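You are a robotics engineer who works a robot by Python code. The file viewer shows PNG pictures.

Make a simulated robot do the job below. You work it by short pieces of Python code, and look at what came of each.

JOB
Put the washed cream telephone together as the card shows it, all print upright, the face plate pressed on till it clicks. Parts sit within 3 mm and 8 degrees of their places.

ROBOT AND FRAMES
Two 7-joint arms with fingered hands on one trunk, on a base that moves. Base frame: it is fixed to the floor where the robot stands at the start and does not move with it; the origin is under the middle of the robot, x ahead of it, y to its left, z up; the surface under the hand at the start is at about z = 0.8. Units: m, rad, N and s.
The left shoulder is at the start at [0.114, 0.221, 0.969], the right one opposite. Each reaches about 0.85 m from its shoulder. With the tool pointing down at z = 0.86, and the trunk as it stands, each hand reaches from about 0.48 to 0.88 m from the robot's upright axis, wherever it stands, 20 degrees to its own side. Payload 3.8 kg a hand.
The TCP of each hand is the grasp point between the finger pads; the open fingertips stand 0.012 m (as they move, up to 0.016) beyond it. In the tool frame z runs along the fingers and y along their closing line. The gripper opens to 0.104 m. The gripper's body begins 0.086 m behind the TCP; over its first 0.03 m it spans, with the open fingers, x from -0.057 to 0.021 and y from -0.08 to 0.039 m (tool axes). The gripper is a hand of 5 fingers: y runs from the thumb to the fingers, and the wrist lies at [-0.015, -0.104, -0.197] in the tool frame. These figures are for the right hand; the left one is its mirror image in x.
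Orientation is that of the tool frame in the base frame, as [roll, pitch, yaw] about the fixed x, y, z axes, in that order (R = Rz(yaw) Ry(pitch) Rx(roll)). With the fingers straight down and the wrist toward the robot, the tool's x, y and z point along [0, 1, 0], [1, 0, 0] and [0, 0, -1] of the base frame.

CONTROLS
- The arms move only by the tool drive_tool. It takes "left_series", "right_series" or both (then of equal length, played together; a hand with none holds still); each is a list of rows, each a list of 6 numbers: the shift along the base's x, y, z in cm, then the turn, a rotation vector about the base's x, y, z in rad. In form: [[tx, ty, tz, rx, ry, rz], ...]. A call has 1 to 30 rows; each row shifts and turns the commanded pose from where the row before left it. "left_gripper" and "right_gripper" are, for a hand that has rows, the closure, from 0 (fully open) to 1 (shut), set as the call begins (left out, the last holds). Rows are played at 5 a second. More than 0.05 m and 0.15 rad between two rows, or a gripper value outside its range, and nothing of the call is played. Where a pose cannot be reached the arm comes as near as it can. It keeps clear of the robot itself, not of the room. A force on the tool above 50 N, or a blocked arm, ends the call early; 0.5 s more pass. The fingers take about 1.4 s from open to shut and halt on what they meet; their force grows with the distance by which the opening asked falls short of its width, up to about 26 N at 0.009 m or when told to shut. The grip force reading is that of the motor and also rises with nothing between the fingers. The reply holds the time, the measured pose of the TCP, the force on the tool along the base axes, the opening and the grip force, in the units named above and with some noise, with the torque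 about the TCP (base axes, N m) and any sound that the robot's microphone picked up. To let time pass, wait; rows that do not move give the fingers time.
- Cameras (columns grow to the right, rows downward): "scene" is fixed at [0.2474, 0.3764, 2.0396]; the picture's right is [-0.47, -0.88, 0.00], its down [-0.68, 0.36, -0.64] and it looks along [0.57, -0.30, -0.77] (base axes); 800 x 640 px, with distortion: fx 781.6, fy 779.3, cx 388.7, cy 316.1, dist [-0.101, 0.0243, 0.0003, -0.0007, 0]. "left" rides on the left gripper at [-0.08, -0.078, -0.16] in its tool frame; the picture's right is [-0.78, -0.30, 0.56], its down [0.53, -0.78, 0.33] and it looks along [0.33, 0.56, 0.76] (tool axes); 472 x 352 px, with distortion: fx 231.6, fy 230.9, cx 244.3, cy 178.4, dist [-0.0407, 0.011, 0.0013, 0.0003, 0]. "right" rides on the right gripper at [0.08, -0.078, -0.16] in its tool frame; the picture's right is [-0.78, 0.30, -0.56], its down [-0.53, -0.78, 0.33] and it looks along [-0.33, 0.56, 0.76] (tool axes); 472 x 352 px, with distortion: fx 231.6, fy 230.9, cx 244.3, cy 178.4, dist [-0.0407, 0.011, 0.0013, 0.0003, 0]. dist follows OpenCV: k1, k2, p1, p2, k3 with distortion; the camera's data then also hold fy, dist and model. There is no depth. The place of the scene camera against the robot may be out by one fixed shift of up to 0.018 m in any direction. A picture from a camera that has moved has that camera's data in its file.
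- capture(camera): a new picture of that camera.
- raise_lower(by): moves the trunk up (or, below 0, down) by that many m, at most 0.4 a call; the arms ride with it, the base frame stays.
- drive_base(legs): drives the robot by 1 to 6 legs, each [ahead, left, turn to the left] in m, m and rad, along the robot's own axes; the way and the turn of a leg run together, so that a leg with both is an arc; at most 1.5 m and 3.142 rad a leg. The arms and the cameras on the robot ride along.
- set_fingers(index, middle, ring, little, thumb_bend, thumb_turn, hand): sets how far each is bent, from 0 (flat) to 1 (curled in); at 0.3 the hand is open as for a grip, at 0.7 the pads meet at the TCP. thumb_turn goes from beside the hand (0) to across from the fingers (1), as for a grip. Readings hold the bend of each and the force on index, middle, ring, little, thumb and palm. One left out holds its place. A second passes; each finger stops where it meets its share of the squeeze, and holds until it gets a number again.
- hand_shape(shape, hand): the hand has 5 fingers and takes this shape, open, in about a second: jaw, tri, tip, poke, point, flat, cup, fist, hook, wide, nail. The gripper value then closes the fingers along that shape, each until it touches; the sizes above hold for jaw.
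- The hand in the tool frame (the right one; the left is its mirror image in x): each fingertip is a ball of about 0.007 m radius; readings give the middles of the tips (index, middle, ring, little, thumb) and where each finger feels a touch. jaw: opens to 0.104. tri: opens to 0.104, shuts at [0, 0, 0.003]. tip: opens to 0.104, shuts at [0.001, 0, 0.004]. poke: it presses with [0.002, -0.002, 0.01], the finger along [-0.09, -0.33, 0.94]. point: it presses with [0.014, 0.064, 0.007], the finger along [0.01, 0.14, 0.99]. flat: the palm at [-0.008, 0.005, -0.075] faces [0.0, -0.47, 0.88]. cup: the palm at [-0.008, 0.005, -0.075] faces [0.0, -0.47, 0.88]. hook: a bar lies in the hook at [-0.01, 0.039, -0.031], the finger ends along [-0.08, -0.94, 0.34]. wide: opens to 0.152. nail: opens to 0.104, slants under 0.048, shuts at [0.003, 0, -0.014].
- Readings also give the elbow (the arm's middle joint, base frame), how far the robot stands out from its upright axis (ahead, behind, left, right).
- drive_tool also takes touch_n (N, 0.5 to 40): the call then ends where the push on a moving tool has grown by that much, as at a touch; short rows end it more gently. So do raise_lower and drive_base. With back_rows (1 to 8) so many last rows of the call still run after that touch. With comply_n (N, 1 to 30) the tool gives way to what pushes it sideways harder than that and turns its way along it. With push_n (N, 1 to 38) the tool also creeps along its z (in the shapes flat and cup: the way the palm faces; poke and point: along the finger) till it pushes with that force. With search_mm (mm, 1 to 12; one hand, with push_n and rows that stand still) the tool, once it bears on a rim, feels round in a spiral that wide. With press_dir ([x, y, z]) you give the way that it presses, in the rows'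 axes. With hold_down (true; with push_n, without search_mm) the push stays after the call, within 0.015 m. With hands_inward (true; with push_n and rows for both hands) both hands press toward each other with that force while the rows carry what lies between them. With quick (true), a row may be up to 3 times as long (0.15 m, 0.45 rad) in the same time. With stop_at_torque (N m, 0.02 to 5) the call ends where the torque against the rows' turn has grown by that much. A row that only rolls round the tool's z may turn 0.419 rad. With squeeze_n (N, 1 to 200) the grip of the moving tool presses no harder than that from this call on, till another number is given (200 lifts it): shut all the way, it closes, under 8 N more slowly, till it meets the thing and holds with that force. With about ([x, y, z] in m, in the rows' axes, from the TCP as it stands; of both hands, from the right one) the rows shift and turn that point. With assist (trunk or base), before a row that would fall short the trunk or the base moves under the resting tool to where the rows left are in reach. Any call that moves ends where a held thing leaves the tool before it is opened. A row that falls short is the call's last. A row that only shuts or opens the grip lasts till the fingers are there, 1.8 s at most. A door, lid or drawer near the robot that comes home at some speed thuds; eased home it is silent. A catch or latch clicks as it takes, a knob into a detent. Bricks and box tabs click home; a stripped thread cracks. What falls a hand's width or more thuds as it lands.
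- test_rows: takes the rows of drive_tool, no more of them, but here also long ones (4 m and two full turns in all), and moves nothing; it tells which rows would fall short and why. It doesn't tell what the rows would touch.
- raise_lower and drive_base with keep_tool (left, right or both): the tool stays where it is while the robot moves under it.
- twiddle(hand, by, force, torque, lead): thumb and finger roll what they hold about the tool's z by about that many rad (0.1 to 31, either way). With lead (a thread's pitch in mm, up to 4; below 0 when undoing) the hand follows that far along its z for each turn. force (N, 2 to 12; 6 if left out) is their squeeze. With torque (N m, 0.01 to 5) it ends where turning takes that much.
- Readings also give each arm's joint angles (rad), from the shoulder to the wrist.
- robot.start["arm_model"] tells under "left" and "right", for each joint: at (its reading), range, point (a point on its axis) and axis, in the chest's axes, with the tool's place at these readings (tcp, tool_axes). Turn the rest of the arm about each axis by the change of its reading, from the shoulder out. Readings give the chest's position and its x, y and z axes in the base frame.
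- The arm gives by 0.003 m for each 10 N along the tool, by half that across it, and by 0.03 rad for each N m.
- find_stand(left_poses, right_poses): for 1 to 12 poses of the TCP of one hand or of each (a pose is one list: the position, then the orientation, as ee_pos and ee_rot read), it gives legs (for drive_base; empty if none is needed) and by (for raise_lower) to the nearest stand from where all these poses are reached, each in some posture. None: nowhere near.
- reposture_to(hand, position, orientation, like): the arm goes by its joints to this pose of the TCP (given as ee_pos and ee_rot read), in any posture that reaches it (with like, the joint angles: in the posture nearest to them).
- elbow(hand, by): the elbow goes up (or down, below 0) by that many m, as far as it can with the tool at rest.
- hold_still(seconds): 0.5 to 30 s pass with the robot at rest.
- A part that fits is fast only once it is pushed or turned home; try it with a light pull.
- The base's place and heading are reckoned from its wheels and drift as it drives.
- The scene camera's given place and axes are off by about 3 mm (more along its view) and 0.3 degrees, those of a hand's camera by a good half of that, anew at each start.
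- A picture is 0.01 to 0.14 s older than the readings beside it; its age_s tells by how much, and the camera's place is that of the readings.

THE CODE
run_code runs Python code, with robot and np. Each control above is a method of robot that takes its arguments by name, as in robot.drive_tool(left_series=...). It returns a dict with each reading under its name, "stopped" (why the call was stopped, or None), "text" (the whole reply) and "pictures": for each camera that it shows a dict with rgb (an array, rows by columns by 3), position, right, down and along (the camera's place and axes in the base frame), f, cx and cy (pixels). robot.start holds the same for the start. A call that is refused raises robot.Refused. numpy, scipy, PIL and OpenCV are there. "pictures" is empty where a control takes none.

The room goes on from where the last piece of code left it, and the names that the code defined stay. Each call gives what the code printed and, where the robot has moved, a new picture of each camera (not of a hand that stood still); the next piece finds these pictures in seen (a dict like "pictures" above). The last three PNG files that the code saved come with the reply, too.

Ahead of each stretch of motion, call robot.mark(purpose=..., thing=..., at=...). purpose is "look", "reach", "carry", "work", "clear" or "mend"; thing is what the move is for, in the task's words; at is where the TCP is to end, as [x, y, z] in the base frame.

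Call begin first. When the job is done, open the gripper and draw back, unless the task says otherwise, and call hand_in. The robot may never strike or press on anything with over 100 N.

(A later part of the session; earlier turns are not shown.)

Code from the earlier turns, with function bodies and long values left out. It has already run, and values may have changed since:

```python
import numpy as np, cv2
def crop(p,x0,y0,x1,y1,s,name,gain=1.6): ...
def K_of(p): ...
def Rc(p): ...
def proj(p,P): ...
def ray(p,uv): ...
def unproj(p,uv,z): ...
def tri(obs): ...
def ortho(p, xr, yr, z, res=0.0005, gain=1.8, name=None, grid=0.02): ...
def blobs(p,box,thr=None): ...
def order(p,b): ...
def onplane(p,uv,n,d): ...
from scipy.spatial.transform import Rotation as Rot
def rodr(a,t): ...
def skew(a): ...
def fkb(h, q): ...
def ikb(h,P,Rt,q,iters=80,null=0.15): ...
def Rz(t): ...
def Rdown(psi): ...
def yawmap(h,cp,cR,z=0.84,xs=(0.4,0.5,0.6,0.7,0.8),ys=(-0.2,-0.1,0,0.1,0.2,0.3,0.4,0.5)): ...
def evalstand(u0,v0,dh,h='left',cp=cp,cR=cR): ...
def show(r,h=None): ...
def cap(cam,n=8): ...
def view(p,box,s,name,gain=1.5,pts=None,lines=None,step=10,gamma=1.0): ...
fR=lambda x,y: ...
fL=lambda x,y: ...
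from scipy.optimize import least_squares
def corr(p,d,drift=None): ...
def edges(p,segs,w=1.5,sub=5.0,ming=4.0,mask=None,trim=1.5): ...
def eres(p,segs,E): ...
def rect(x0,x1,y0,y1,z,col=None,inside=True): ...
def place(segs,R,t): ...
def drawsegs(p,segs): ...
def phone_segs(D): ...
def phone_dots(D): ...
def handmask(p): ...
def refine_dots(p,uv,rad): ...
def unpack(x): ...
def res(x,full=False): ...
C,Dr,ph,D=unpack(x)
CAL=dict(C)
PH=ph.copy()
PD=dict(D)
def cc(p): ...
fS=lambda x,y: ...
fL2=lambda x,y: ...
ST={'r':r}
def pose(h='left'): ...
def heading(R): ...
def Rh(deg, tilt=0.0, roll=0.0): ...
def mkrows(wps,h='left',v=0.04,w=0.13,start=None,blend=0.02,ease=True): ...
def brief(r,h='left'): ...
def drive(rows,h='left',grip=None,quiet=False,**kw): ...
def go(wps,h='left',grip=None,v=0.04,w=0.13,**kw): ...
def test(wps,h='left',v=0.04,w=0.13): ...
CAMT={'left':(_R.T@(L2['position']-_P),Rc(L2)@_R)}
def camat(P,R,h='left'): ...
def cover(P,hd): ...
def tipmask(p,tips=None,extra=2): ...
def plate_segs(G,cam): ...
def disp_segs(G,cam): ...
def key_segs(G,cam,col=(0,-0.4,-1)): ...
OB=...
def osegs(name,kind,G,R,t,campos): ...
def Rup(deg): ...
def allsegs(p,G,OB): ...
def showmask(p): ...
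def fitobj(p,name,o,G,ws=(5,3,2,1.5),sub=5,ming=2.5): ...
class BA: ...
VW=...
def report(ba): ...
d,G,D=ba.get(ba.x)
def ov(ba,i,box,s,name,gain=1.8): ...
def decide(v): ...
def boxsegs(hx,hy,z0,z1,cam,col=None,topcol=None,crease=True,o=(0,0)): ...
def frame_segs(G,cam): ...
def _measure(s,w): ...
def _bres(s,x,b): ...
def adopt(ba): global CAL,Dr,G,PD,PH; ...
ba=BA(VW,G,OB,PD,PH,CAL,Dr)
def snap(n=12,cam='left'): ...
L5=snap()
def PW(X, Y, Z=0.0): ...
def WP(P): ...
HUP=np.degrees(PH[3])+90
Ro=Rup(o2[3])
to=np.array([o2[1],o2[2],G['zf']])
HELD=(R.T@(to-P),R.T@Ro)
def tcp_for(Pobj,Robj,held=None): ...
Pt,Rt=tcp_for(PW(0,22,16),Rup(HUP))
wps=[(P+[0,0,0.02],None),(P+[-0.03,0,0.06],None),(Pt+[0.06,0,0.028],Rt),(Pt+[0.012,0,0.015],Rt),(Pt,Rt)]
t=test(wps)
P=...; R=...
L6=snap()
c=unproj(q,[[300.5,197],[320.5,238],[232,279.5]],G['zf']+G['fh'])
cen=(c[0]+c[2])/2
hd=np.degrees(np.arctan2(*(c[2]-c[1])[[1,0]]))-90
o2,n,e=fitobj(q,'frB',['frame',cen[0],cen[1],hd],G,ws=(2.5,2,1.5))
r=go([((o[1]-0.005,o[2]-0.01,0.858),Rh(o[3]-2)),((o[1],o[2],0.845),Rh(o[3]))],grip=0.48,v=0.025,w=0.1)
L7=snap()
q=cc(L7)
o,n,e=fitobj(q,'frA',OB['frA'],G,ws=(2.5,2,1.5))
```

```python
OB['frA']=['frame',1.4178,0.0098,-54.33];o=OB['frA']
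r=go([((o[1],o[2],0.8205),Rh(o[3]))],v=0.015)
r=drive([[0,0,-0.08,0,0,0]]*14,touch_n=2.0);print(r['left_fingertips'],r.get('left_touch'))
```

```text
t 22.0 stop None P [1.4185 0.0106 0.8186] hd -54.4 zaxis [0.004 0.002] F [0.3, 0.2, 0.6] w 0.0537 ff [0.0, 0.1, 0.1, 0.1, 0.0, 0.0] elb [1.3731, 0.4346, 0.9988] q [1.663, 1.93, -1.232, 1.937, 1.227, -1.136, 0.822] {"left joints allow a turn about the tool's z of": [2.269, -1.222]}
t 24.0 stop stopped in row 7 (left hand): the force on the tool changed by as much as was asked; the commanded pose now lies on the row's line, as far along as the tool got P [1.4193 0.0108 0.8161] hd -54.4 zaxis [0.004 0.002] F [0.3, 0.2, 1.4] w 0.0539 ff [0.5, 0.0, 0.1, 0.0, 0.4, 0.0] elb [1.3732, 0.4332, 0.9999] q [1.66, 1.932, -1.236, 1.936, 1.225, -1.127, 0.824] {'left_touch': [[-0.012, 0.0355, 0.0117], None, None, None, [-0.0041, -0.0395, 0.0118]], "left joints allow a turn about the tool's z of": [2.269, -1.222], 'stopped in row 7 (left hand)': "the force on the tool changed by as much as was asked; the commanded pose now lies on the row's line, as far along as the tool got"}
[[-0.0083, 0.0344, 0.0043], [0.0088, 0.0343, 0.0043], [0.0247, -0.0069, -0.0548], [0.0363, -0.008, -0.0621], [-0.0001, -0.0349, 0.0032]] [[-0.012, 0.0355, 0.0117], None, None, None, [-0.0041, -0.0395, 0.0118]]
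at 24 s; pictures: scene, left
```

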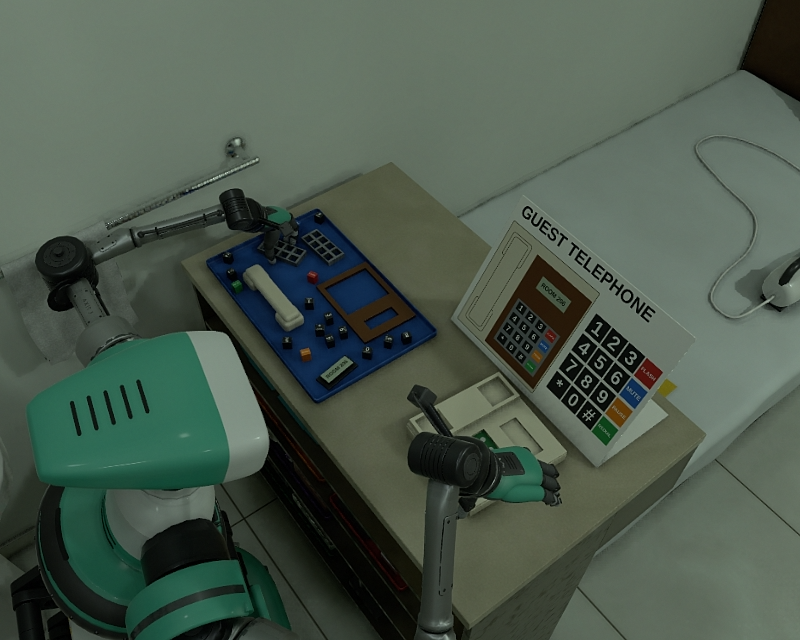

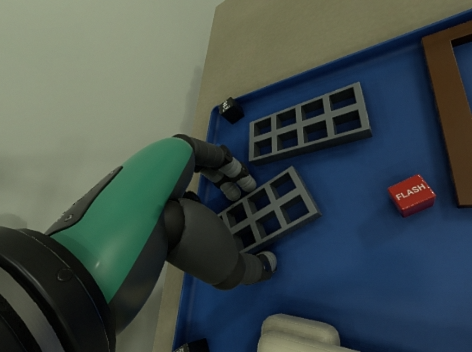

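```python
L8=snap()
r=drive([[-0.1,-0.05,0.13,0,0,0],[0]*6],grip=1.0,squeeze_n=8);print(r['left_fingertips'],r.get('left_touch'))
L9=snap();q=cc(L9)
o2,n,e=fitobj(q,'frA',OB['frA'],G,ws=(2.5,2,1.5));print(o2,n,e)
view(L9,(190,140,360,310),7,'a.png',1.8,lines=drawsegs(q,allsegs(q,G,{'frA':o2})),pts=proj(q,np.array(L9['tips'])@L9['tool'][1].T+L9['tool'][0]))
```

```text
t 24.9 stop None P [1.4183 0.0103 0.8173] hd -54.4 zaxis [-0.003  0.005] F [-0.2, 0.1, 1.4] w 0.0406 ff [0.3, 1.1, 0.1, 0.0, 1.2, 0.1] elb [1.3742, 0.4328, 1.003] q [1.662, 1.925, -1.229, 1.93, 1.234, -1.138, 0.82] {'left_touch': [None, [0.0091, 0.0194, 0.0041], None, None, [-0.0001, -0.024, 0.003]], "left joints allow a turn about the tool's z of": [2.269, -1.222]}
[[-0.0089, 0.0255, 0.004], [0.0093, 0.0261, 0.0041], [0.0247, -0.0069, -0.0548], [0.0363, -0.008, -0.0621], [-0.0003, -0.0306, 0.0029]] [None, [0.0091, 0.0194, 0.0041], None, None, [-0.0001, -0.024, 0.003]]
['frame', np.float64(1.4176275667772804), np.float64(0.010048418527682458), np.float64(-54.66316517309326)] 100 0.3432363466175765
at 25 s; pictures: scene, left, a.png
```

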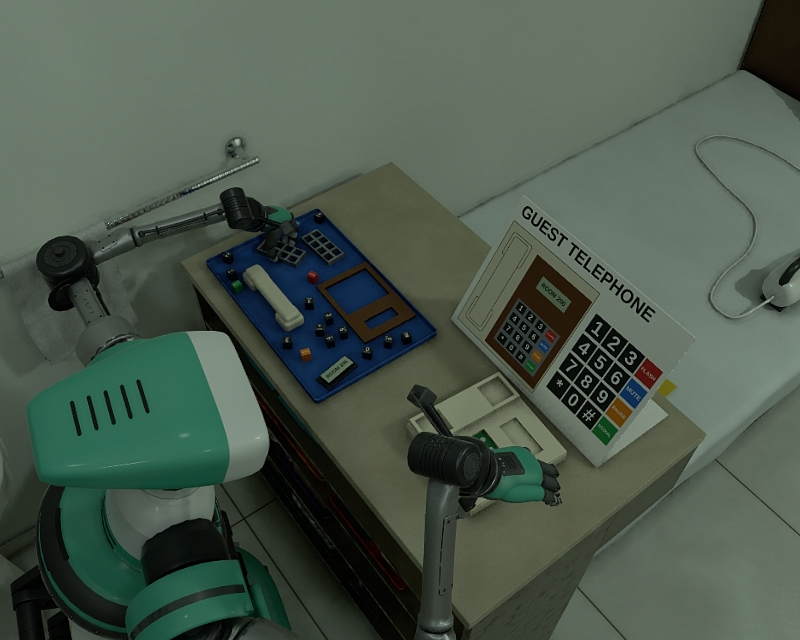

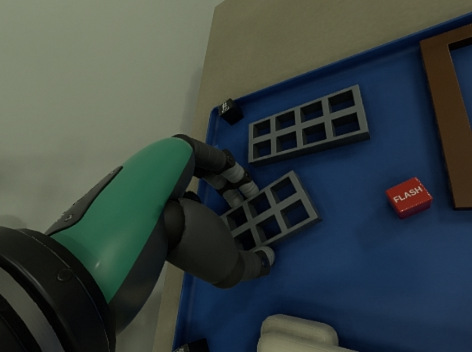

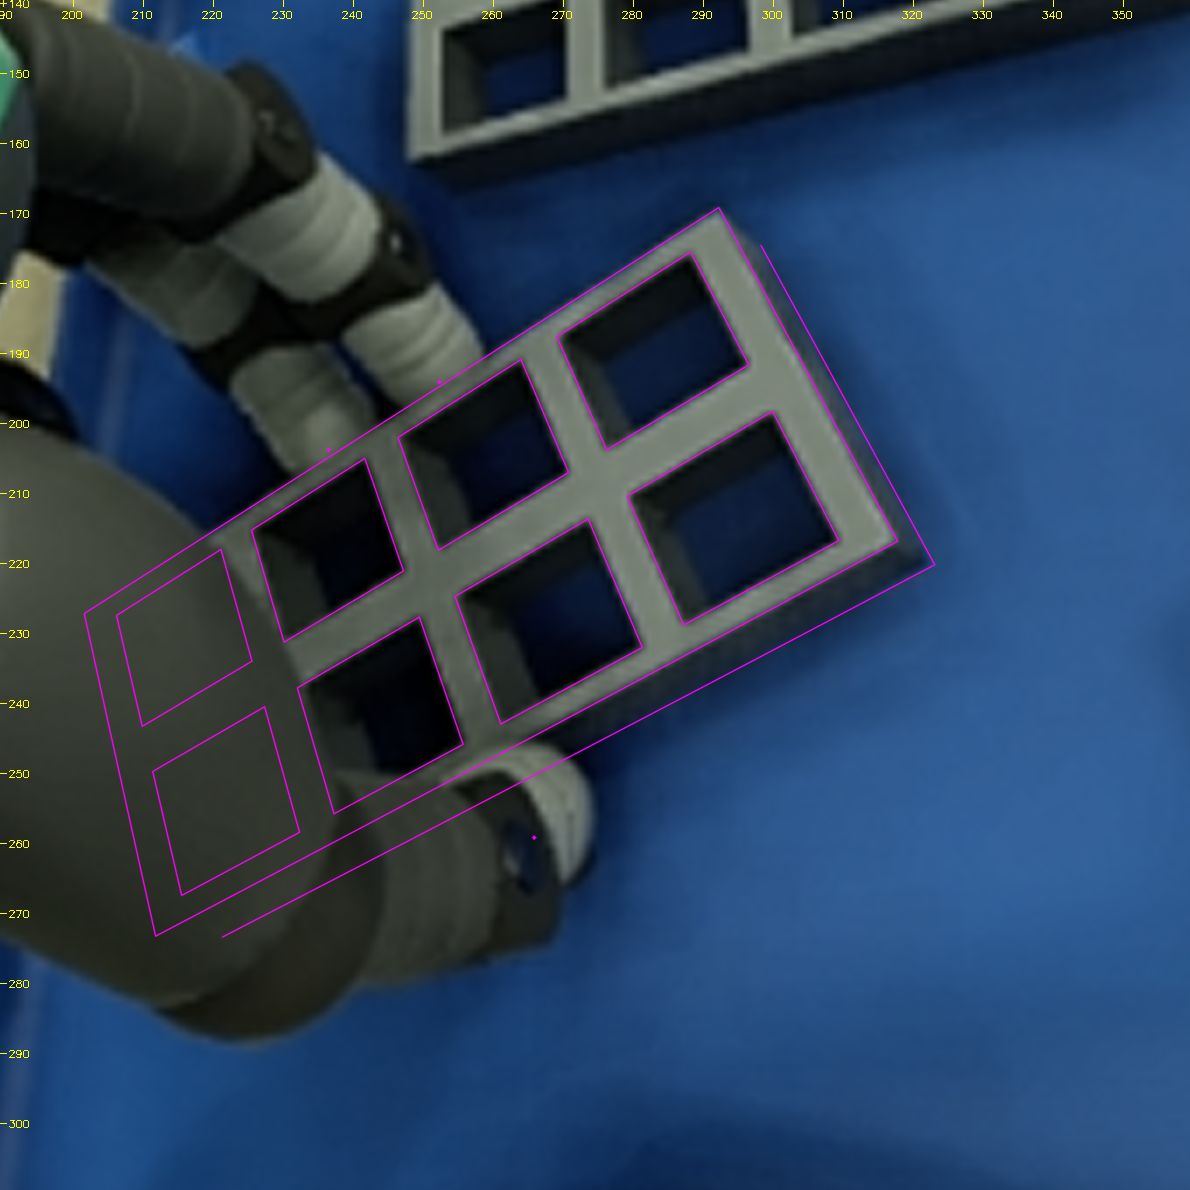

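```python
def snap(n=12,cam='left',hold=True):
    if hold: ST['r']=robot.hold_still(seconds=0.5)
    p=cap(cam,n);p['set']=2
    if cam=='left': p['tips']=ST['r']['left_fingertips'];p['mask']=tipmask(p)
    p['tool']=pose(cam if cam!='scene' else 'left');return p
L9=snap();brief(ST['r']);print(L9['tips'])
OB['frB2']=list(OB['frB']);OB['frB']=['frame',1.3916,-0.0836,-75.64]
OB['#']=['key',1.469,-0.103,0.];OB['blue']=['key',1.466,-0.047,-45.]
ortho(cc(L8),(1.43,1.50),(-0.14,-0.07),0.827,res=0.0001,name='a.png',gain=2.2,grid=0.01)
ortho(cc(L6),(1.43,1.50),(-0.08,-0.01),0.827,res=0.0001,name='b.png',gain=2.2,grid=0.01)
VW+=[dict(p=L6,obs=['frA','frB2','plate','red']),dict(p=L7,obs=['frA','frB2','plate','red']),dict(p=L8,obs=['frA','frB2','plate','red'])]
def runba(ws=(2.0,1.4,1.2),slack=(0.0004,0.001)):
    global ba
    ba=BA(VW,G,OB,PD,PH,CAL,Dr,slack=slack)
    for k,(v,s) in FIX.items():
        i=ba.idx[k[0]].start+k[1];ba.x0[i]=v;ba.sig[i]=s
    for w in ws: ba.measure(w);ba.solve(2)
    adopt(ba)
FIX={(('G','zf'),0):(0.8044,0.0003)}
runba();report(ba)
```

```text
t 25.4 stop None P [1.418  0.0103 0.8169] hd -54.4 zaxis [-0.003  0.005] F [0.2, -0.1, 0.3] w 0.0392 ff [4.1, 3.8, 0.0, 0.0, 8.0, 0.1] elb [1.3742, 0.4328, 1.003] q [1.662, 1.925, -1.23, 1.93, 1.234, -1.138, 0.822] {'left_mean force': [0.02, 0.11, 0.67], 'left_touch': [[-0.0075, 0.0215, 0.0039], [0.008, 0.021, 0.0029], None, None, [0.0, -0.0231, 0.0032]], 'right_mean force': [0.44, 0.08, 0.05]}
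[[-0.0076, 0.0261, 0.0037], [0.0084, 0.0259, 0.0045], [0.0243, -0.0065, -0.0605], [0.0347, -0.0075, -0.0659], [0.0001, -0.0281, 0.003]]
left [-0.0002  0.0001  0.0014  0.0039 -0.002   0.0003] +- [0.0007 0.0008 0.0005 0.001  0.001  0.0012]
right [ 0.0004  0.0023  0.0003  0.0031 -0.0012  0.0021] +- [0.001  0.0011 0.0008 0.0016 0.0017 0.0016]
scene [ 0.0168  0.0057  0.0098 -0.0003  0.0029  0.0105] +- [0.0022 0.0022 0.0014 0.0016 0.0016 0.0017]
PH [ 0.7641 -0.0933  0.8271 -3.063 ] +- [0.0009 0.0009 0.0005 0.0015]
{'fa': '50.67+-0.06', 'fb': '21.81+-0.03', 'fh': '12.63+-0.11', 'hx': '9.40+-0.03', 'hy': '7.95+-0.02', 'pa': '62.94+-0.09', 'p0': '-59.68+-0.13', 'p1': '124.13+-0.19', 'ph': '7.54+-0.22', 'wa': '51.76+-0.09', 'wb': '45.20+-0.13', 'va': '34.39+-0.26', 'vb': '13.18+-0.13', 'vy': '90.17+-0.19', 'ga': '33.08+-0.20', 'gb': '11.92+-0.08', 'gh': '14.20+-0.43', 'da': '40.09+-0.20', 'db': '17.83+-0.12', 'dh': '5.81+-0.73', 'ka': '8.72+-0.05', 'kb': '7.44+-0.04', 'kh': '21.46+-0.28', 'zf': '804.45+-0.29', 'fp': '22.02+-0.05'}
{'px': 24.0, 'py': 22.0, 'kx': 50.82, 'ky': 44.7, 'h1': 5.52, 'dy': 90.03, 'dx2': 40.6, 'dy2': 18.68, 'bx': 64.99, 'by0': -65.76, 'by1': 142.28, 'cx0': -132.04, 'cx1': -67.96, 'cy0': -61.88, 'cy1': 138.15, 'h2': 17.34, 'qx0': -124.87, 'qx1': -75.01, 'q1': -54.91, 'q2': -5.0, 'q3': 81.1, 'q4': 130.98}
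('O', 'frB') [  1.3916  -0.0827 -75.7006]
('O', 'frA') [  1.4175   0.0106 -54.382 ]
('O', 'plate') [  1.2376  -0.0843 187.6864]
('O', 'disp') [ 1.0679  0.0398 19.7632]
('O', '8') [  1.0765  -0.1155 171.7743]
('O', '6') [   1.0835   -0.0798 -132.7266]
('O', '0') [  1.0779  -0.03   -40.9369]
('O', '9') [ 1.1457 -0.0104 80.2415]
('O', '4') [ 1.1384  0.0224 86.8798]
('O', '3') [  1.1922   0.0005 -96.1752]
('O', '*') [  1.1725   0.0287 -23.7918]
('O', '5') [  1.1722   0.099  153.2644]
('O', 'orange') [  1.1283   0.0787 171.1703]
('O', 'red') [  1.3104  -0.016  -57.951 ]
('O', 'frB2') [  1.3887  -0.0735 -77.0986]
('O', '#') [ 1.469 -0.103  0.   ]
('O', 'blue') [  1.466  -0.047 -45.   ]
('V', 0) [ 0.      0.      0.     -0.      0.0001  0.    ]
('V', 1) [ 0.0001 -0.0001  0.0001  0.0003 -0.0003  0.0003]
('V', 2) [-0.     -0.0001 -0.0002 -0.0001  0.0001 -0.0003]
('V', 3) [ 0.     -0.      0.      0.0001  0.     -0.    ]
('V', 4) [ 0.0003 -0.      0.0002 -0.0005 -0.0007  0.0005]
('V', 5) [ 0.      0.0001  0.0002  0.0004 -0.0003  0.0006]
('V', 6) [-0.0002  0.0005  0.0003  0.0009  0.0002 -0.0006]
('V', 7) [-0.0005 -0.0005 -0.0003 -0.0001  0.0005 -0.0001]
('V', 8) [0.0001 0.0003 0.     0.0005 0.     0.0004]
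('V', 9) [-0.0002 -0.0003  0.0004 -0.0005  0.0006 -0.0002]
('V', 10) [ 0.0003  0.     -0.0006 -0.0002 -0.0005 -0.0003]
{(0, 'dots'): (32, 0.2), (0, 'phone'): (110, 0.09), (0, 'frA'): (59, 0.29), (0, 'frB'): (58, 0.2), (0, 'plate'): (54, 0.19), (0, 'disp'): (18, 0.16), (0, 'red'): (6, 0.3), (0, '8'): (5, 0.33), (0, '6'): (5, 0.47), (0, '0'): (5, 0.36), (0, '9'): (6, 0.69), (0, '4'): (5, 0.41), (0, '3'): (5, 0.6), (0, '*'): (5, 0.14), (0, '5'): (5, 0.36), (0, 'orange'): (6, 0.67), (1, 'dots'): (32, 0.18), (1, 'phone'): (79, 0.1), (2, 'dots'): (32, 0.18), (2, 'phone'): (90, 0.22), (3, 'dots'): (32, 0.2), (3, 'phone'): (50, 0.09), (4, 'dots'): (26, 0.42), (4, 'phone'): (118, 0.13), (4, 'frB'): (53, 0.3), (4, 'plate'): (23, 0.19), (4, 'disp'): (28, 0.25), (4, '8'): (6, 0.24), (4, '6'): (4, 0.73), (4, '0'): (4, 0.48), (4, 'orange'): (7, 0.25), (4, 'red'): (6, 0.63), (5, 'dots'): (32, 0.21), (5, 'phone'): (121, 0.12), (6, 'frA'): (33, 0.19), (6, 'plate'): (78, 0.17), (6, 'disp'): (35, 0.11), (6, '8'): (7, 0.35), (6, '6'): (9, 0.55), (6, '0'): (13, 0.45), (6, '9'): (12, 0.4), (6, '4'): (12, 0.59), (6, '3'): (10, 0.44), (6, '*'): (12, 0.48), (6, '5'): (11, 0.25), (6, 'orange'): (16, 0.42), (7, 'frA'): (94, 0.08), (7, 'frB'): (104, 0.09), (7, 'plate'): (98, 0.32), (7, 'red'): (16, 0.43), (8, 'frA'): (94, 0.11), (8, 'frB2'): (90, 0.21), (8, 'plate'): (104, 0.27), (8, 'red'): (16, 0.48), (9, 'frA'): (106, 0.13), (9, 'frB2'): (155, 0.17), (9, 'plate'): (75, 0.24), (9, 'red'): (17, 0.32), (10, 'frA'): (112, 0.13), (10, 'frB2'): (173, 0.2), (10, 'plate'): (33, 0.16), (10, 'red'): (19, 0.38)}
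at 25 s; pictures: scene, a.png, b.png
```

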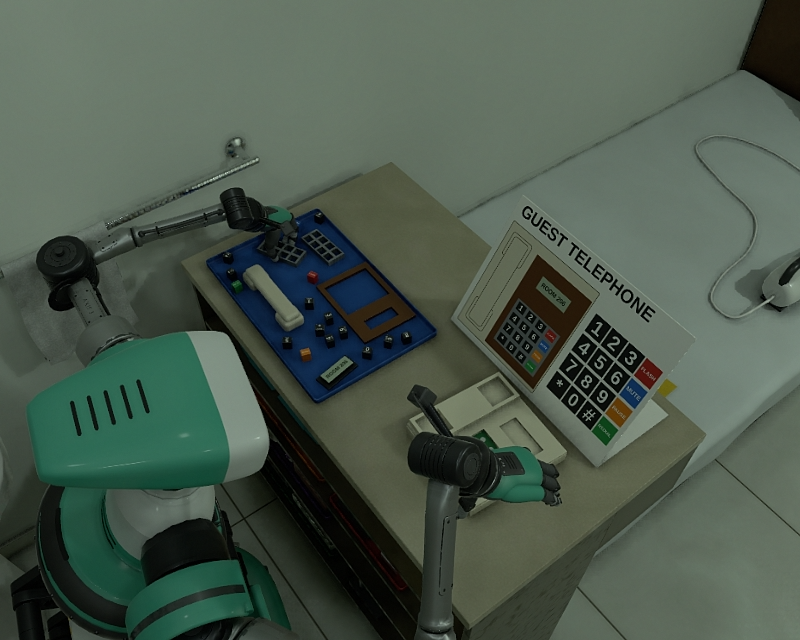

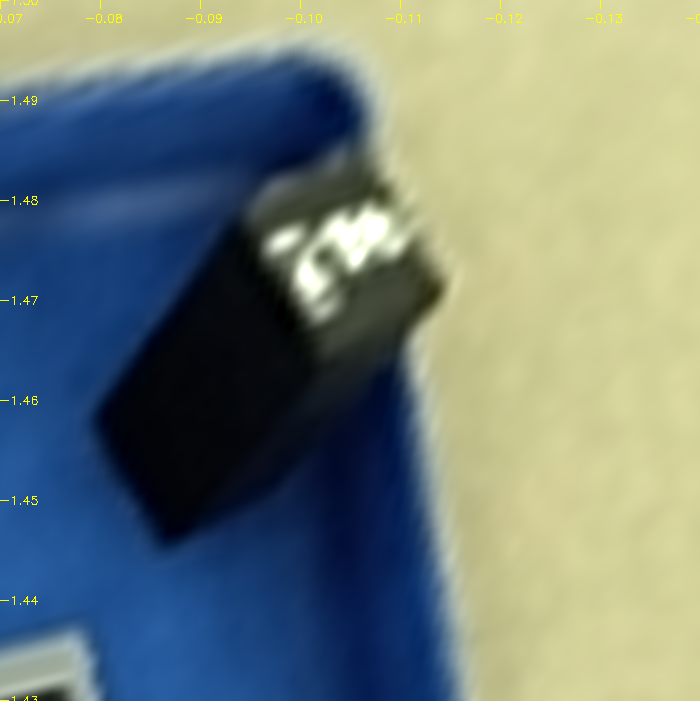

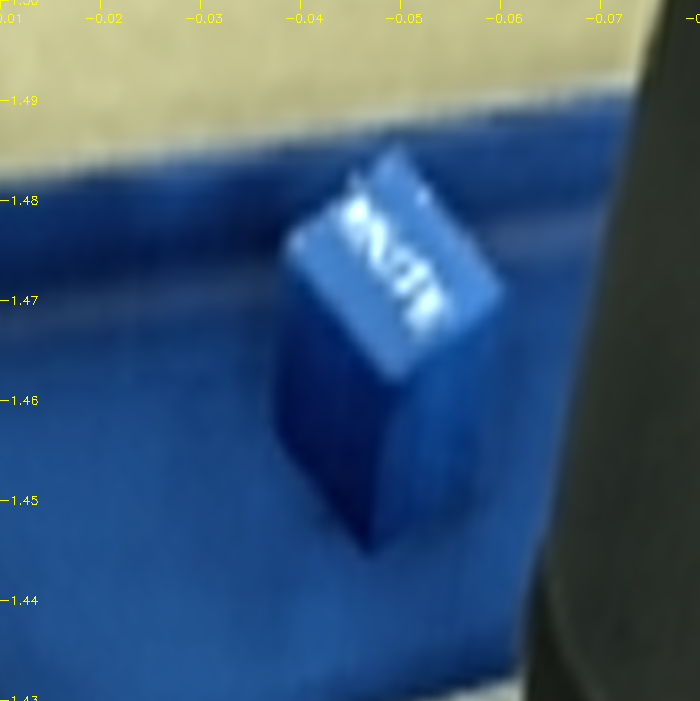

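```python
def fit6(p,name,kind,R,t,prior=(0.003,0.003,0.001,0.03,0.03,0.05),ws=(3,2,1.5,1.2),mask=None,segfun=None,sub=5,ming=2.5):
    """6-dof fit of an object near (R,t); prior in world axes"""
    x=np.zeros(6);pr=np.array(prior)
    PR=lambda x:(Rot.from_rotvec(x[3:]).as_matrix()@R,t+x[:3])
    for w in ws:
        Ri,ti=PR(x);s0=segfun(Ri,ti,p) if segfun else osegs(name,kind,G,Ri,ti,p['position'])
        E=edges(p,s0,w=w,sub=sub,ming=ming,mask=p.get('mask') if mask is None else mask);loc=place(s0,Ri.T,-Ri.T@ti)
        wt=np.ones(len(E))
        for it in range(3):
            so=least_squares(lambda x:np.r_[wt*eres(p,place(loc,*PR(x)),E)/0.3,x/pr],x,x_scale=pr);x=so.x
            e=eres(p,place(loc,*PR(x)),E);wt=1/np.sqrt(1+(e/(0.3*max(1,w/1.3)))**2)
    sd=np.sqrt(np.diag(np.linalg.inv(so.jac.T@so.jac)))
    return PR(x)+(dict(n=len(E),med=round(float(np.median(np.abs(e))),2),x=x,sd=sd),)
q=cc(L9);o2,n,e=fitobj(q,'frA',OB['frA'],G,ws=(2,1.5));print(o2,n,e)
P,R=pose(); HELD=(R.T@(np.array([o2[1],o2[2],G['zf']])-P),R.T@Rup(o2[3])); print(HELD)
HUP=np.degrees(PH[3])+90
Rx=lambda d: rodr([1,0,0],np.radians(d))
Pt,Rt=tcp_for(PW(0,22,13),Rup(HUP)@Rx(4)); print(Pt,np.degrees(heading(Rt)))
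wps=[(P+[0,0,0.012],None),(P+[-0.005,0,0.04],None),(P+[-0.05,-0.02,0.062],None),(Pt+[0.07,0,0.03],Rt),(Pt+[0.015,0,0.018],Rt),(Pt,Rt)]
robot.mark(purpose='carry',thing='first key frame',at=[float(v) for v in tcp_for(PW(0,22,3),Rup(HUP))[0]])
t=test(wps)
if 'every row' in t['text']:
    r=go(wps,v=0.035);print(r['left_fingertips'],r.get('left_touch'),r['chest position'])
    L10=snap();R10=snap(8,'right',False);brief(ST['r'])
    q=cc(L10);P,R=pose()
    view(L10,(170,100,400,352),5,'a.png',1.3,lines=drawsegs(q,place(phone_segs(PD),Rz(PH[3]),PH[:3])+osegs('f','frame',G,R@HELD[1],P+R@HELD[0],q['position'])),pts=proj(q,phone_dots(PD)@Rz(PH[3]).T+PH[:3]))
```

```text
['frame', np.float64(1.4173599465742994), np.float64(0.009804198424739919), np.float64(-54.62492889520313)] 98 0.34675649125980773
(array([-0.0008,  0.0001,  0.0124]), array([[-1.    , -0.0046,  0.    ],
       [-0.0046,  1.    , -0.0056],
       [ 0.    , -0.0056, -1.    ]]))
[ 0.7666 -0.1143  0.8526] -85.23101203747075
every row is in reach
left fingertips at the last pose, as now bent (base frame): [[0.76, -0.14, 0.852], [0.776, -0.139, 0.852], [0.788, -0.101, 0.913], [0.799, -0.098, 0.919], [0.763, -0.086, 0.849]]
t 30.3 stop None P [ 0.7658 -0.1145  0.8533] hd -85.2 zaxis [ 0.007 -0.065] F [-0.3, 0.2, 0.0] w 0.0388 ff [4.1, 3.2, 0.0, 0.1, 7.3, 0.0] elb [1.0772, 0.0918, 0.9594] q [1.878, 0.143, -1.286, 1.464, 0.757, -1.705, 1.316] {'left_touch': [[-0.0079, 0.0215, 0.0034], [0.009, 0.0218, 0.0037], None, None, [0.0002, -0.0234, 0.0023]], "left joints allow a turn about the tool's z of": [2.269, -1.047]}
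[[-0.0076, 0.0261, 0.0037], [0.0092, 0.0263, 0.0044], [0.0246, -0.0046, -0.0646], [0.0361, -0.0048, -0.0703], [0.0001, -0.0281, 0.003]] [[-0.0079, 0.0215, 0.0034], [0.009, 0.0218, 0.0037], None, None, [0.0002, -0.0234, 0.0023]] [0.8686, 0.4405, 0.9852]
t 30.8 stop None P [ 0.7661 -0.1148  0.8529] hd -85.2 zaxis [ 0.007 -0.065] F [0.5, 0.3, -0.6] w 0.0388 ff [4.1, 3.1, 0.0, 0.0, 7.2, 0.1] elb [1.0762, 0.093, 0.959] q [1.878, 0.145, -1.286, 1.466, 0.757, -1.703, 1.316] {'left_mean force': [-0.08, -0.64, -0.21], 'left_touch': [[-0.0086, 0.0211, 0.0035], [0.0093, 0.0211, 0.004], None, None, [-0.0001, -0.023, 0.0029]], 'right_mean force': [-0.16, 0.24, 0.27]}
at 31 s; pictures: scene, left, a.png
```

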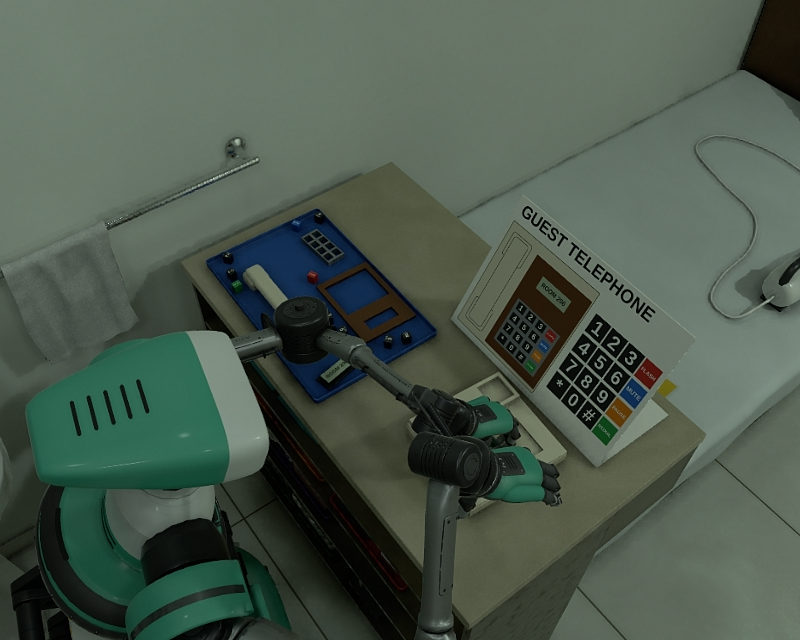

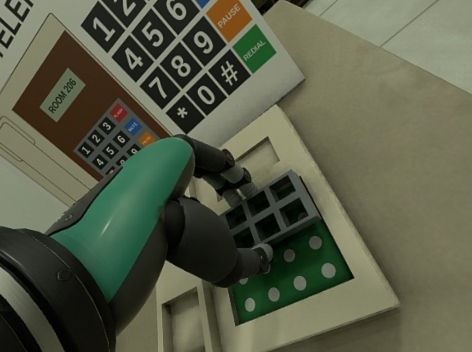

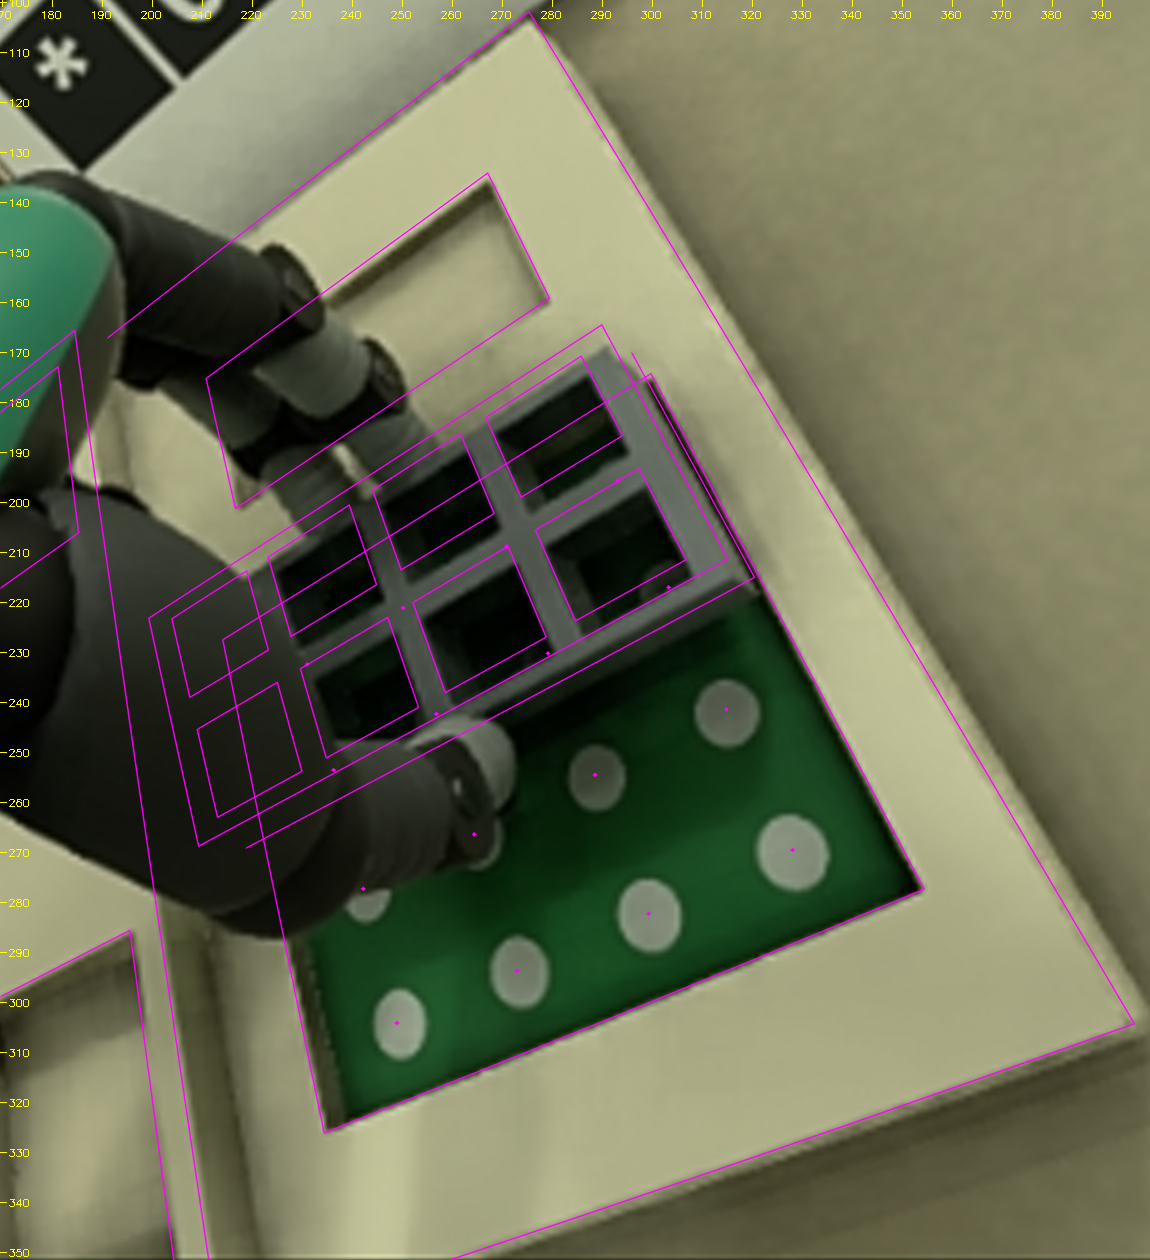

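```python
for p in (L5,L6,L7,L8,L9,L10):
    P,R=p['tool'];print(R.T@(p['position']-P),Rot.from_matrix((Rc(p)@R)@CAMT['left'][1].T).as_rotvec())
print(HELD,G['fh'])
q=cc(L10);P,R=L10['tool']
Ro,to,inf=fit6(q,'f','frame',R@HELD[1],P+R@HELD[0],prior=(0.004,0.004,0.004,0.1,0.1,0.05),ws=(5,4,3,2,1.5));print(inf,R.T@(to-P),Rot.from_matrix(HELD[1].T@R.T@Ro).as_rotvec())
view(L10,(190,140,360,310),7,'a.png',1.8,lines=drawsegs(q,osegs('f','frame',G,Ro,to,q['position'])))
q9=cc(L9);P9,R9=L9['tool']
view(L9,(190,140,360,310),7,'b.png',1.8,lines=drawsegs(q9,osegs('f','frame',G,R9@HELD[1],P9+R9@HELD[0],q9['position'])))
```

```text
[-0.081  -0.0775 -0.1619] [ 0.0002 -0.0004 -0.0019]
[-0.0799 -0.0777 -0.1591] [-0.001  -0.0009 -0.0024]
[-0.0793 -0.0801 -0.1611] [-0.0009 -0.0014 -0.001 ]
[-0.0787 -0.0788 -0.1603] [-0.0025 -0.0005  0.0002]
[-0.0808 -0.077  -0.1605] [-0.0007  0.0013 -0.0033]
[-0.0794 -0.0791 -0.1589] [-0.0013 -0.0032  0.0001]
(array([-0.0008,  0.0001,  0.0124]), array([[-1.    , -0.0046,  0.    ],
       [-0.0046,  1.    , -0.0056],
       [ 0.    , -0.0056, -1.    ]])) 0.01262828404649943
{'n': 82, 'med': 0.18, 'x': array([-0.0011,  0.004 ,  0.0002,  0.0505,  0.0095,  0.001 ]), 'sd': array([0.0001, 0.0003, 0.0004, 0.0076, 0.0067, 0.0037])} [-0.0015 -0.004   0.012 ] [-0.0511 -0.0054  0.0012]
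at 31 s; pictures: a.png, b.png
```

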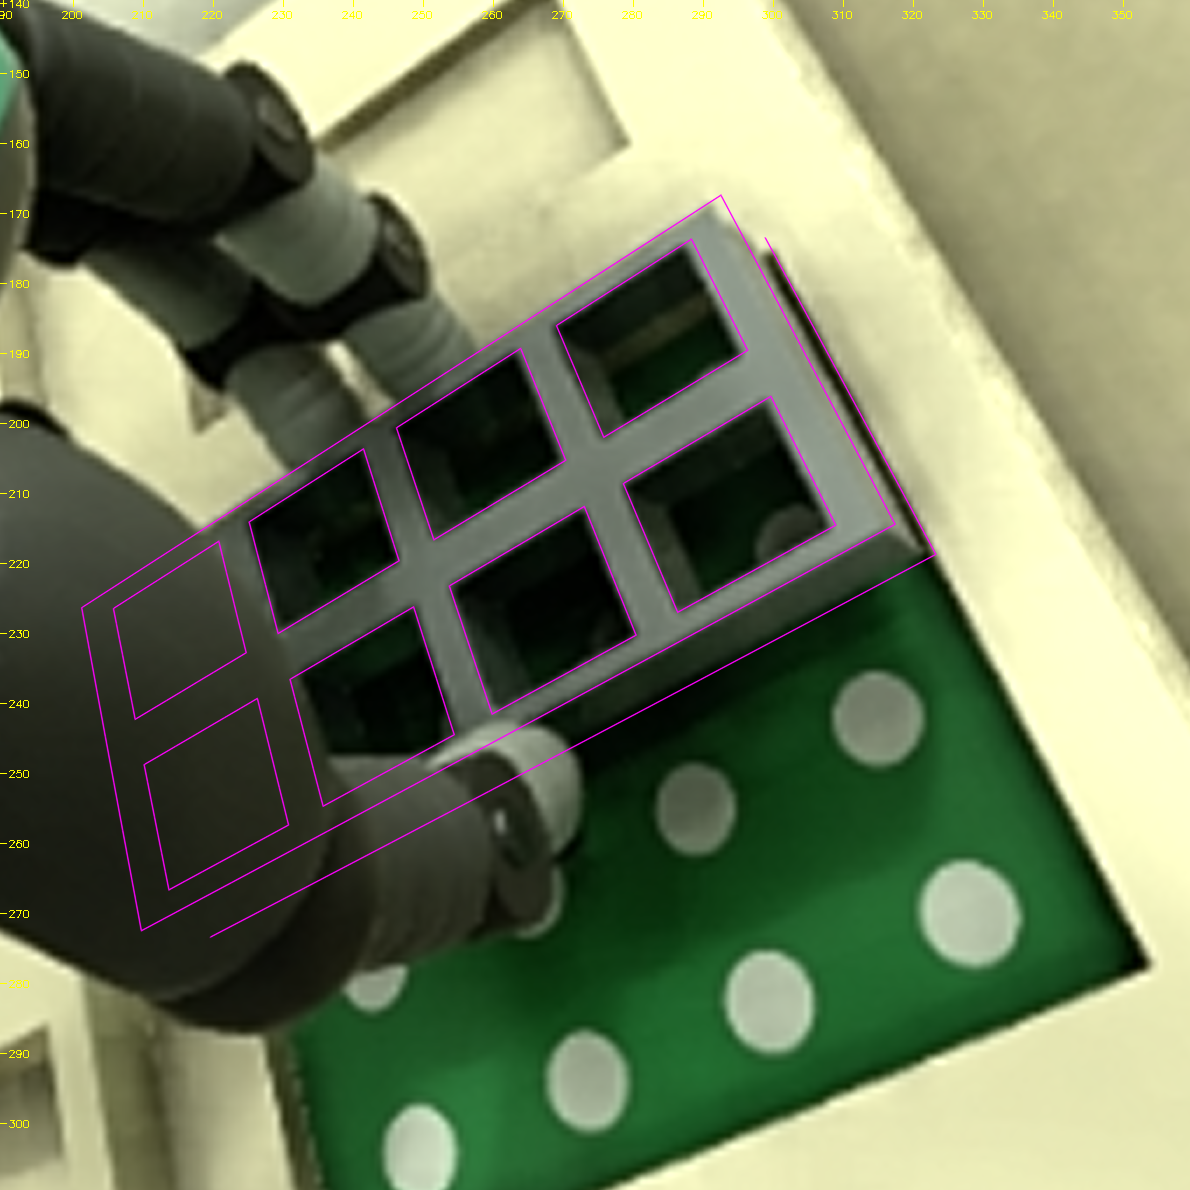

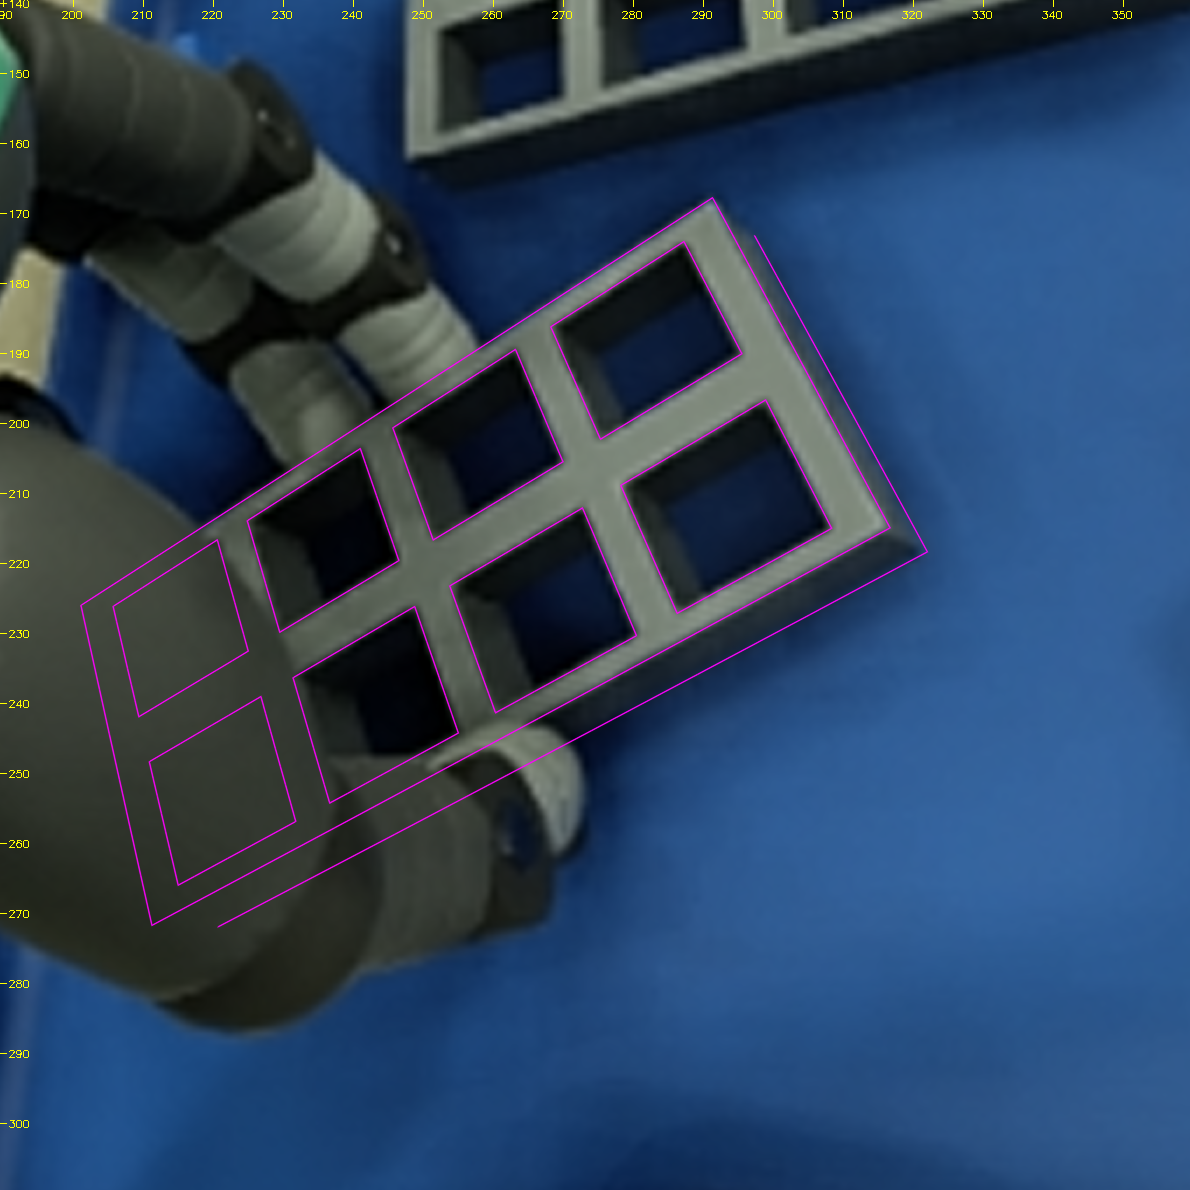

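```python
def boxpts(hx,hy,z0,z1): return np.array([[a_*hx,b_*hy,z] for a_ in(-1,1) for b_ in(-1,1) for z in (z0,z1)])
def addmask(m,p,pts,d=3):
    k=np.zeros_like(m);cv2.fillPoly(k,[cv2.convexHull(np.round(proj(p,pts)).astype(np.int32))],1)
    return m|cv2.dilate(k,cv2.getStructuringElement(cv2.MORPH_ELLIPSE,(2*d+1,2*d+1)))
def incam(p,R,t): Rk=Rc(p); return Rk@R,Rk@(t-p['position'])
def fromcam(p,T): Rk=Rc(p); return Rk.T@T[0],Rk.T@T[1]+p['position']
def hole_segs(R,t,p): return place(frame_segs(G,R.T@(p['position']-t))[4:36],R,t)
def locate(p,segs,mask=None,dots=None,prior=(0.0007,0.0015),ws=(2.5,1.5,1.2),sub=8,ming=6):
    x=np.zeros(6);pr=np.array([prior[0]]*3+[prior[1]]*3)
    for w in ws:
        E=edges(corr(p,x),segs,w=w,sub=sub,ming=ming,mask=p['mask'] if mask is None else mask);wt=np.ones(len(E))
        def f(x):
            q=corr(p,x);o=[wt*eres(q,segs,E)/0.3,x/pr]
            if dots is not None: e=proj(q,dots[0])-dots[1];o.append(e[~np.isnan(e)]/0.15)
            return np.concatenate(o)
        for it in range(3):
            so=least_squares(f,x,x_scale=pr);x=so.x;e=eres(corr(p,x),segs,E);wt=1/np.sqrt(1+(e/(0.3*max(1,w/1.3)))**2)
    q=corr(p,x);q['inf']=dict(n=len(E),med=round(float(np.median(np.abs(e))),2),x=x*1000);q['E']=(E,e);return q
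q=cc(L10)
L10['hmask']=L10['mask'].copy()
L10['mask']=addmask(L10['hmask'],q,boxpts(G['fa'],G['fb'],0,G['fh'])@Ro.T+to)
def finddots(q,mask):
    uv=proj(q,phone_dots(PD)@Rz(PH[3]).T+PH[:3]);dm=cv2.distanceTransform(1-mask,cv2.DIST_L2,3)
    ok=np.array([dm[int(v),int(u)]>6.5 for u,v in uv]);b=np.full((16,2),np.nan);b[ok]=refine_dots(q,uv[ok],9.0);return b
b10=finddots(q,L10['mask']);print(b10[~np.isnan(b10[:,0])])
L9['mask']=addmask(L9['mask'],cc(L9),boxpts(G['fa'],G['fb'],0,G['fh'])@Rup(o2[3]).T+[o2[1],o2[2],G['zf']])
VW+=[dict(p=L9,obs=['frB2','plate','red']),dict(p=L10,dots=b10,obs=['phone'])]
runba(slack=(0.0006,0.0012));d,_,_=ba.get(ba.x)
print(CAL['left'],PH,{k:round(float(v),2) for k,v in PD.items()},d[('V',11)],d[('V',12)],[ (k,v) for k,v in ba.rms.items() if k[0]>10])
q9=ba.cam(d,11);q10=ba.cam(d,12)
R9,t9,inf=fit6(q9,'f','frame',Rup(o2[3]),np.array([o2[1],o2[2],G['zf']]),prior=(0.003,0.003,0.0001,0.001,0.001,0.05),mask=tipmask(L9),segfun=hole_segs);print(inf)
TC=incam(q9,R9,t9)
Ro,to=fromcam(q10,TC);print('from grasp',WP(to),np.degrees(Rot.from_matrix(Rz(PH[3]).T@Ro).as_rotvec()))
Ro2,to2,inf=fit6(q10,'f','frame',Ro,to,prior=(0.001,0.001,0.0003,0.01,0.01,0.02),mask=L10['hmask'],segfun=hole_segs);print('refit',WP(to2),np.degrees(Rot.from_matrix(Rz(PH[3]).T@Ro2).as_rotvec()),inf)
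view(L10,(200,130,400,340),6,'a.png',1.3,lines=drawsegs(q10,place(phone_segs(PD),Rz(PH[3]),PH[:3])+osegs('f','frame',G,Ro2,to2,q10['position'])),pts=proj(q10,phone_dots(PD)@Rz(PH[3]).T+PH[:3]))
```

```text
[[249.5973 304.38  ]
 [273.4688 294.1303]
 [288.9479 255.168 ]
 [299.4851 282.6412]
 [314.9807 242.2349]
 [328.0318 270.0686]]
[-0.0008  0.0004  0.0018  0.004  -0.0017 -0.0002] [ 0.7653 -0.0933  0.8265 -3.0634] {'px': 24.0, 'py': 22.0, 'kx': 50.88, 'ky': 44.65, 'h1': 5.52, 'dy': 90.03, 'dx2': 40.55, 'dy2': 18.66, 'bx': 64.87, 'by0': -65.69, 'by1': 142.22, 'cx0': -131.99, 'cx1': -67.97, 'cy0': -61.87, 'cy1': 138.1, 'h2': 17.39, 'qx0': -124.78, 'qx1': -75.0, 'q1': -54.9, 'q2': -4.91, 'q3': 81.08, 'q4': 130.93} [-0.0003  0.0011 -0.0011  0.0001 -0.0008  0.0004] [-0.0004 -0.0005 -0.001  -0.0002  0.0005  0.0001] [((11, 'frB2'), (173, 0.17)), ((11, 'plate'), (34, 0.23)), ((11, 'red'), (19, 0.19)), ((12, 'dots'), (12, 0.3)), ((12, 'phone'), (97, 0.24))]
{'n': 52, 'med': 0.05, 'x': array([ 0.0004,  0.0016,  0.    ,  0.    , -0.    , -0.0012]), 'sd': array([0.0001, 0.0001, 0.0001, 0.001 , 0.001 , 0.0025])}
from grasp [ 0.5112 20.7322 12.4603] [ 4.0844 -0.1154  0.0332]
refit [ 0.3908 20.6406 12.5193] [3.8816 0.0602 0.026 ] {'n': 53, 'med': 0.04, 'x': array([ 0.0001,  0.0001,  0.0001,  0.0038, -0.0028, -0.    ]), 'sd': array([0.0002, 0.0002, 0.0002, 0.0062, 0.0061, 0.0035])}
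at 31 s; pictures: a.png
```

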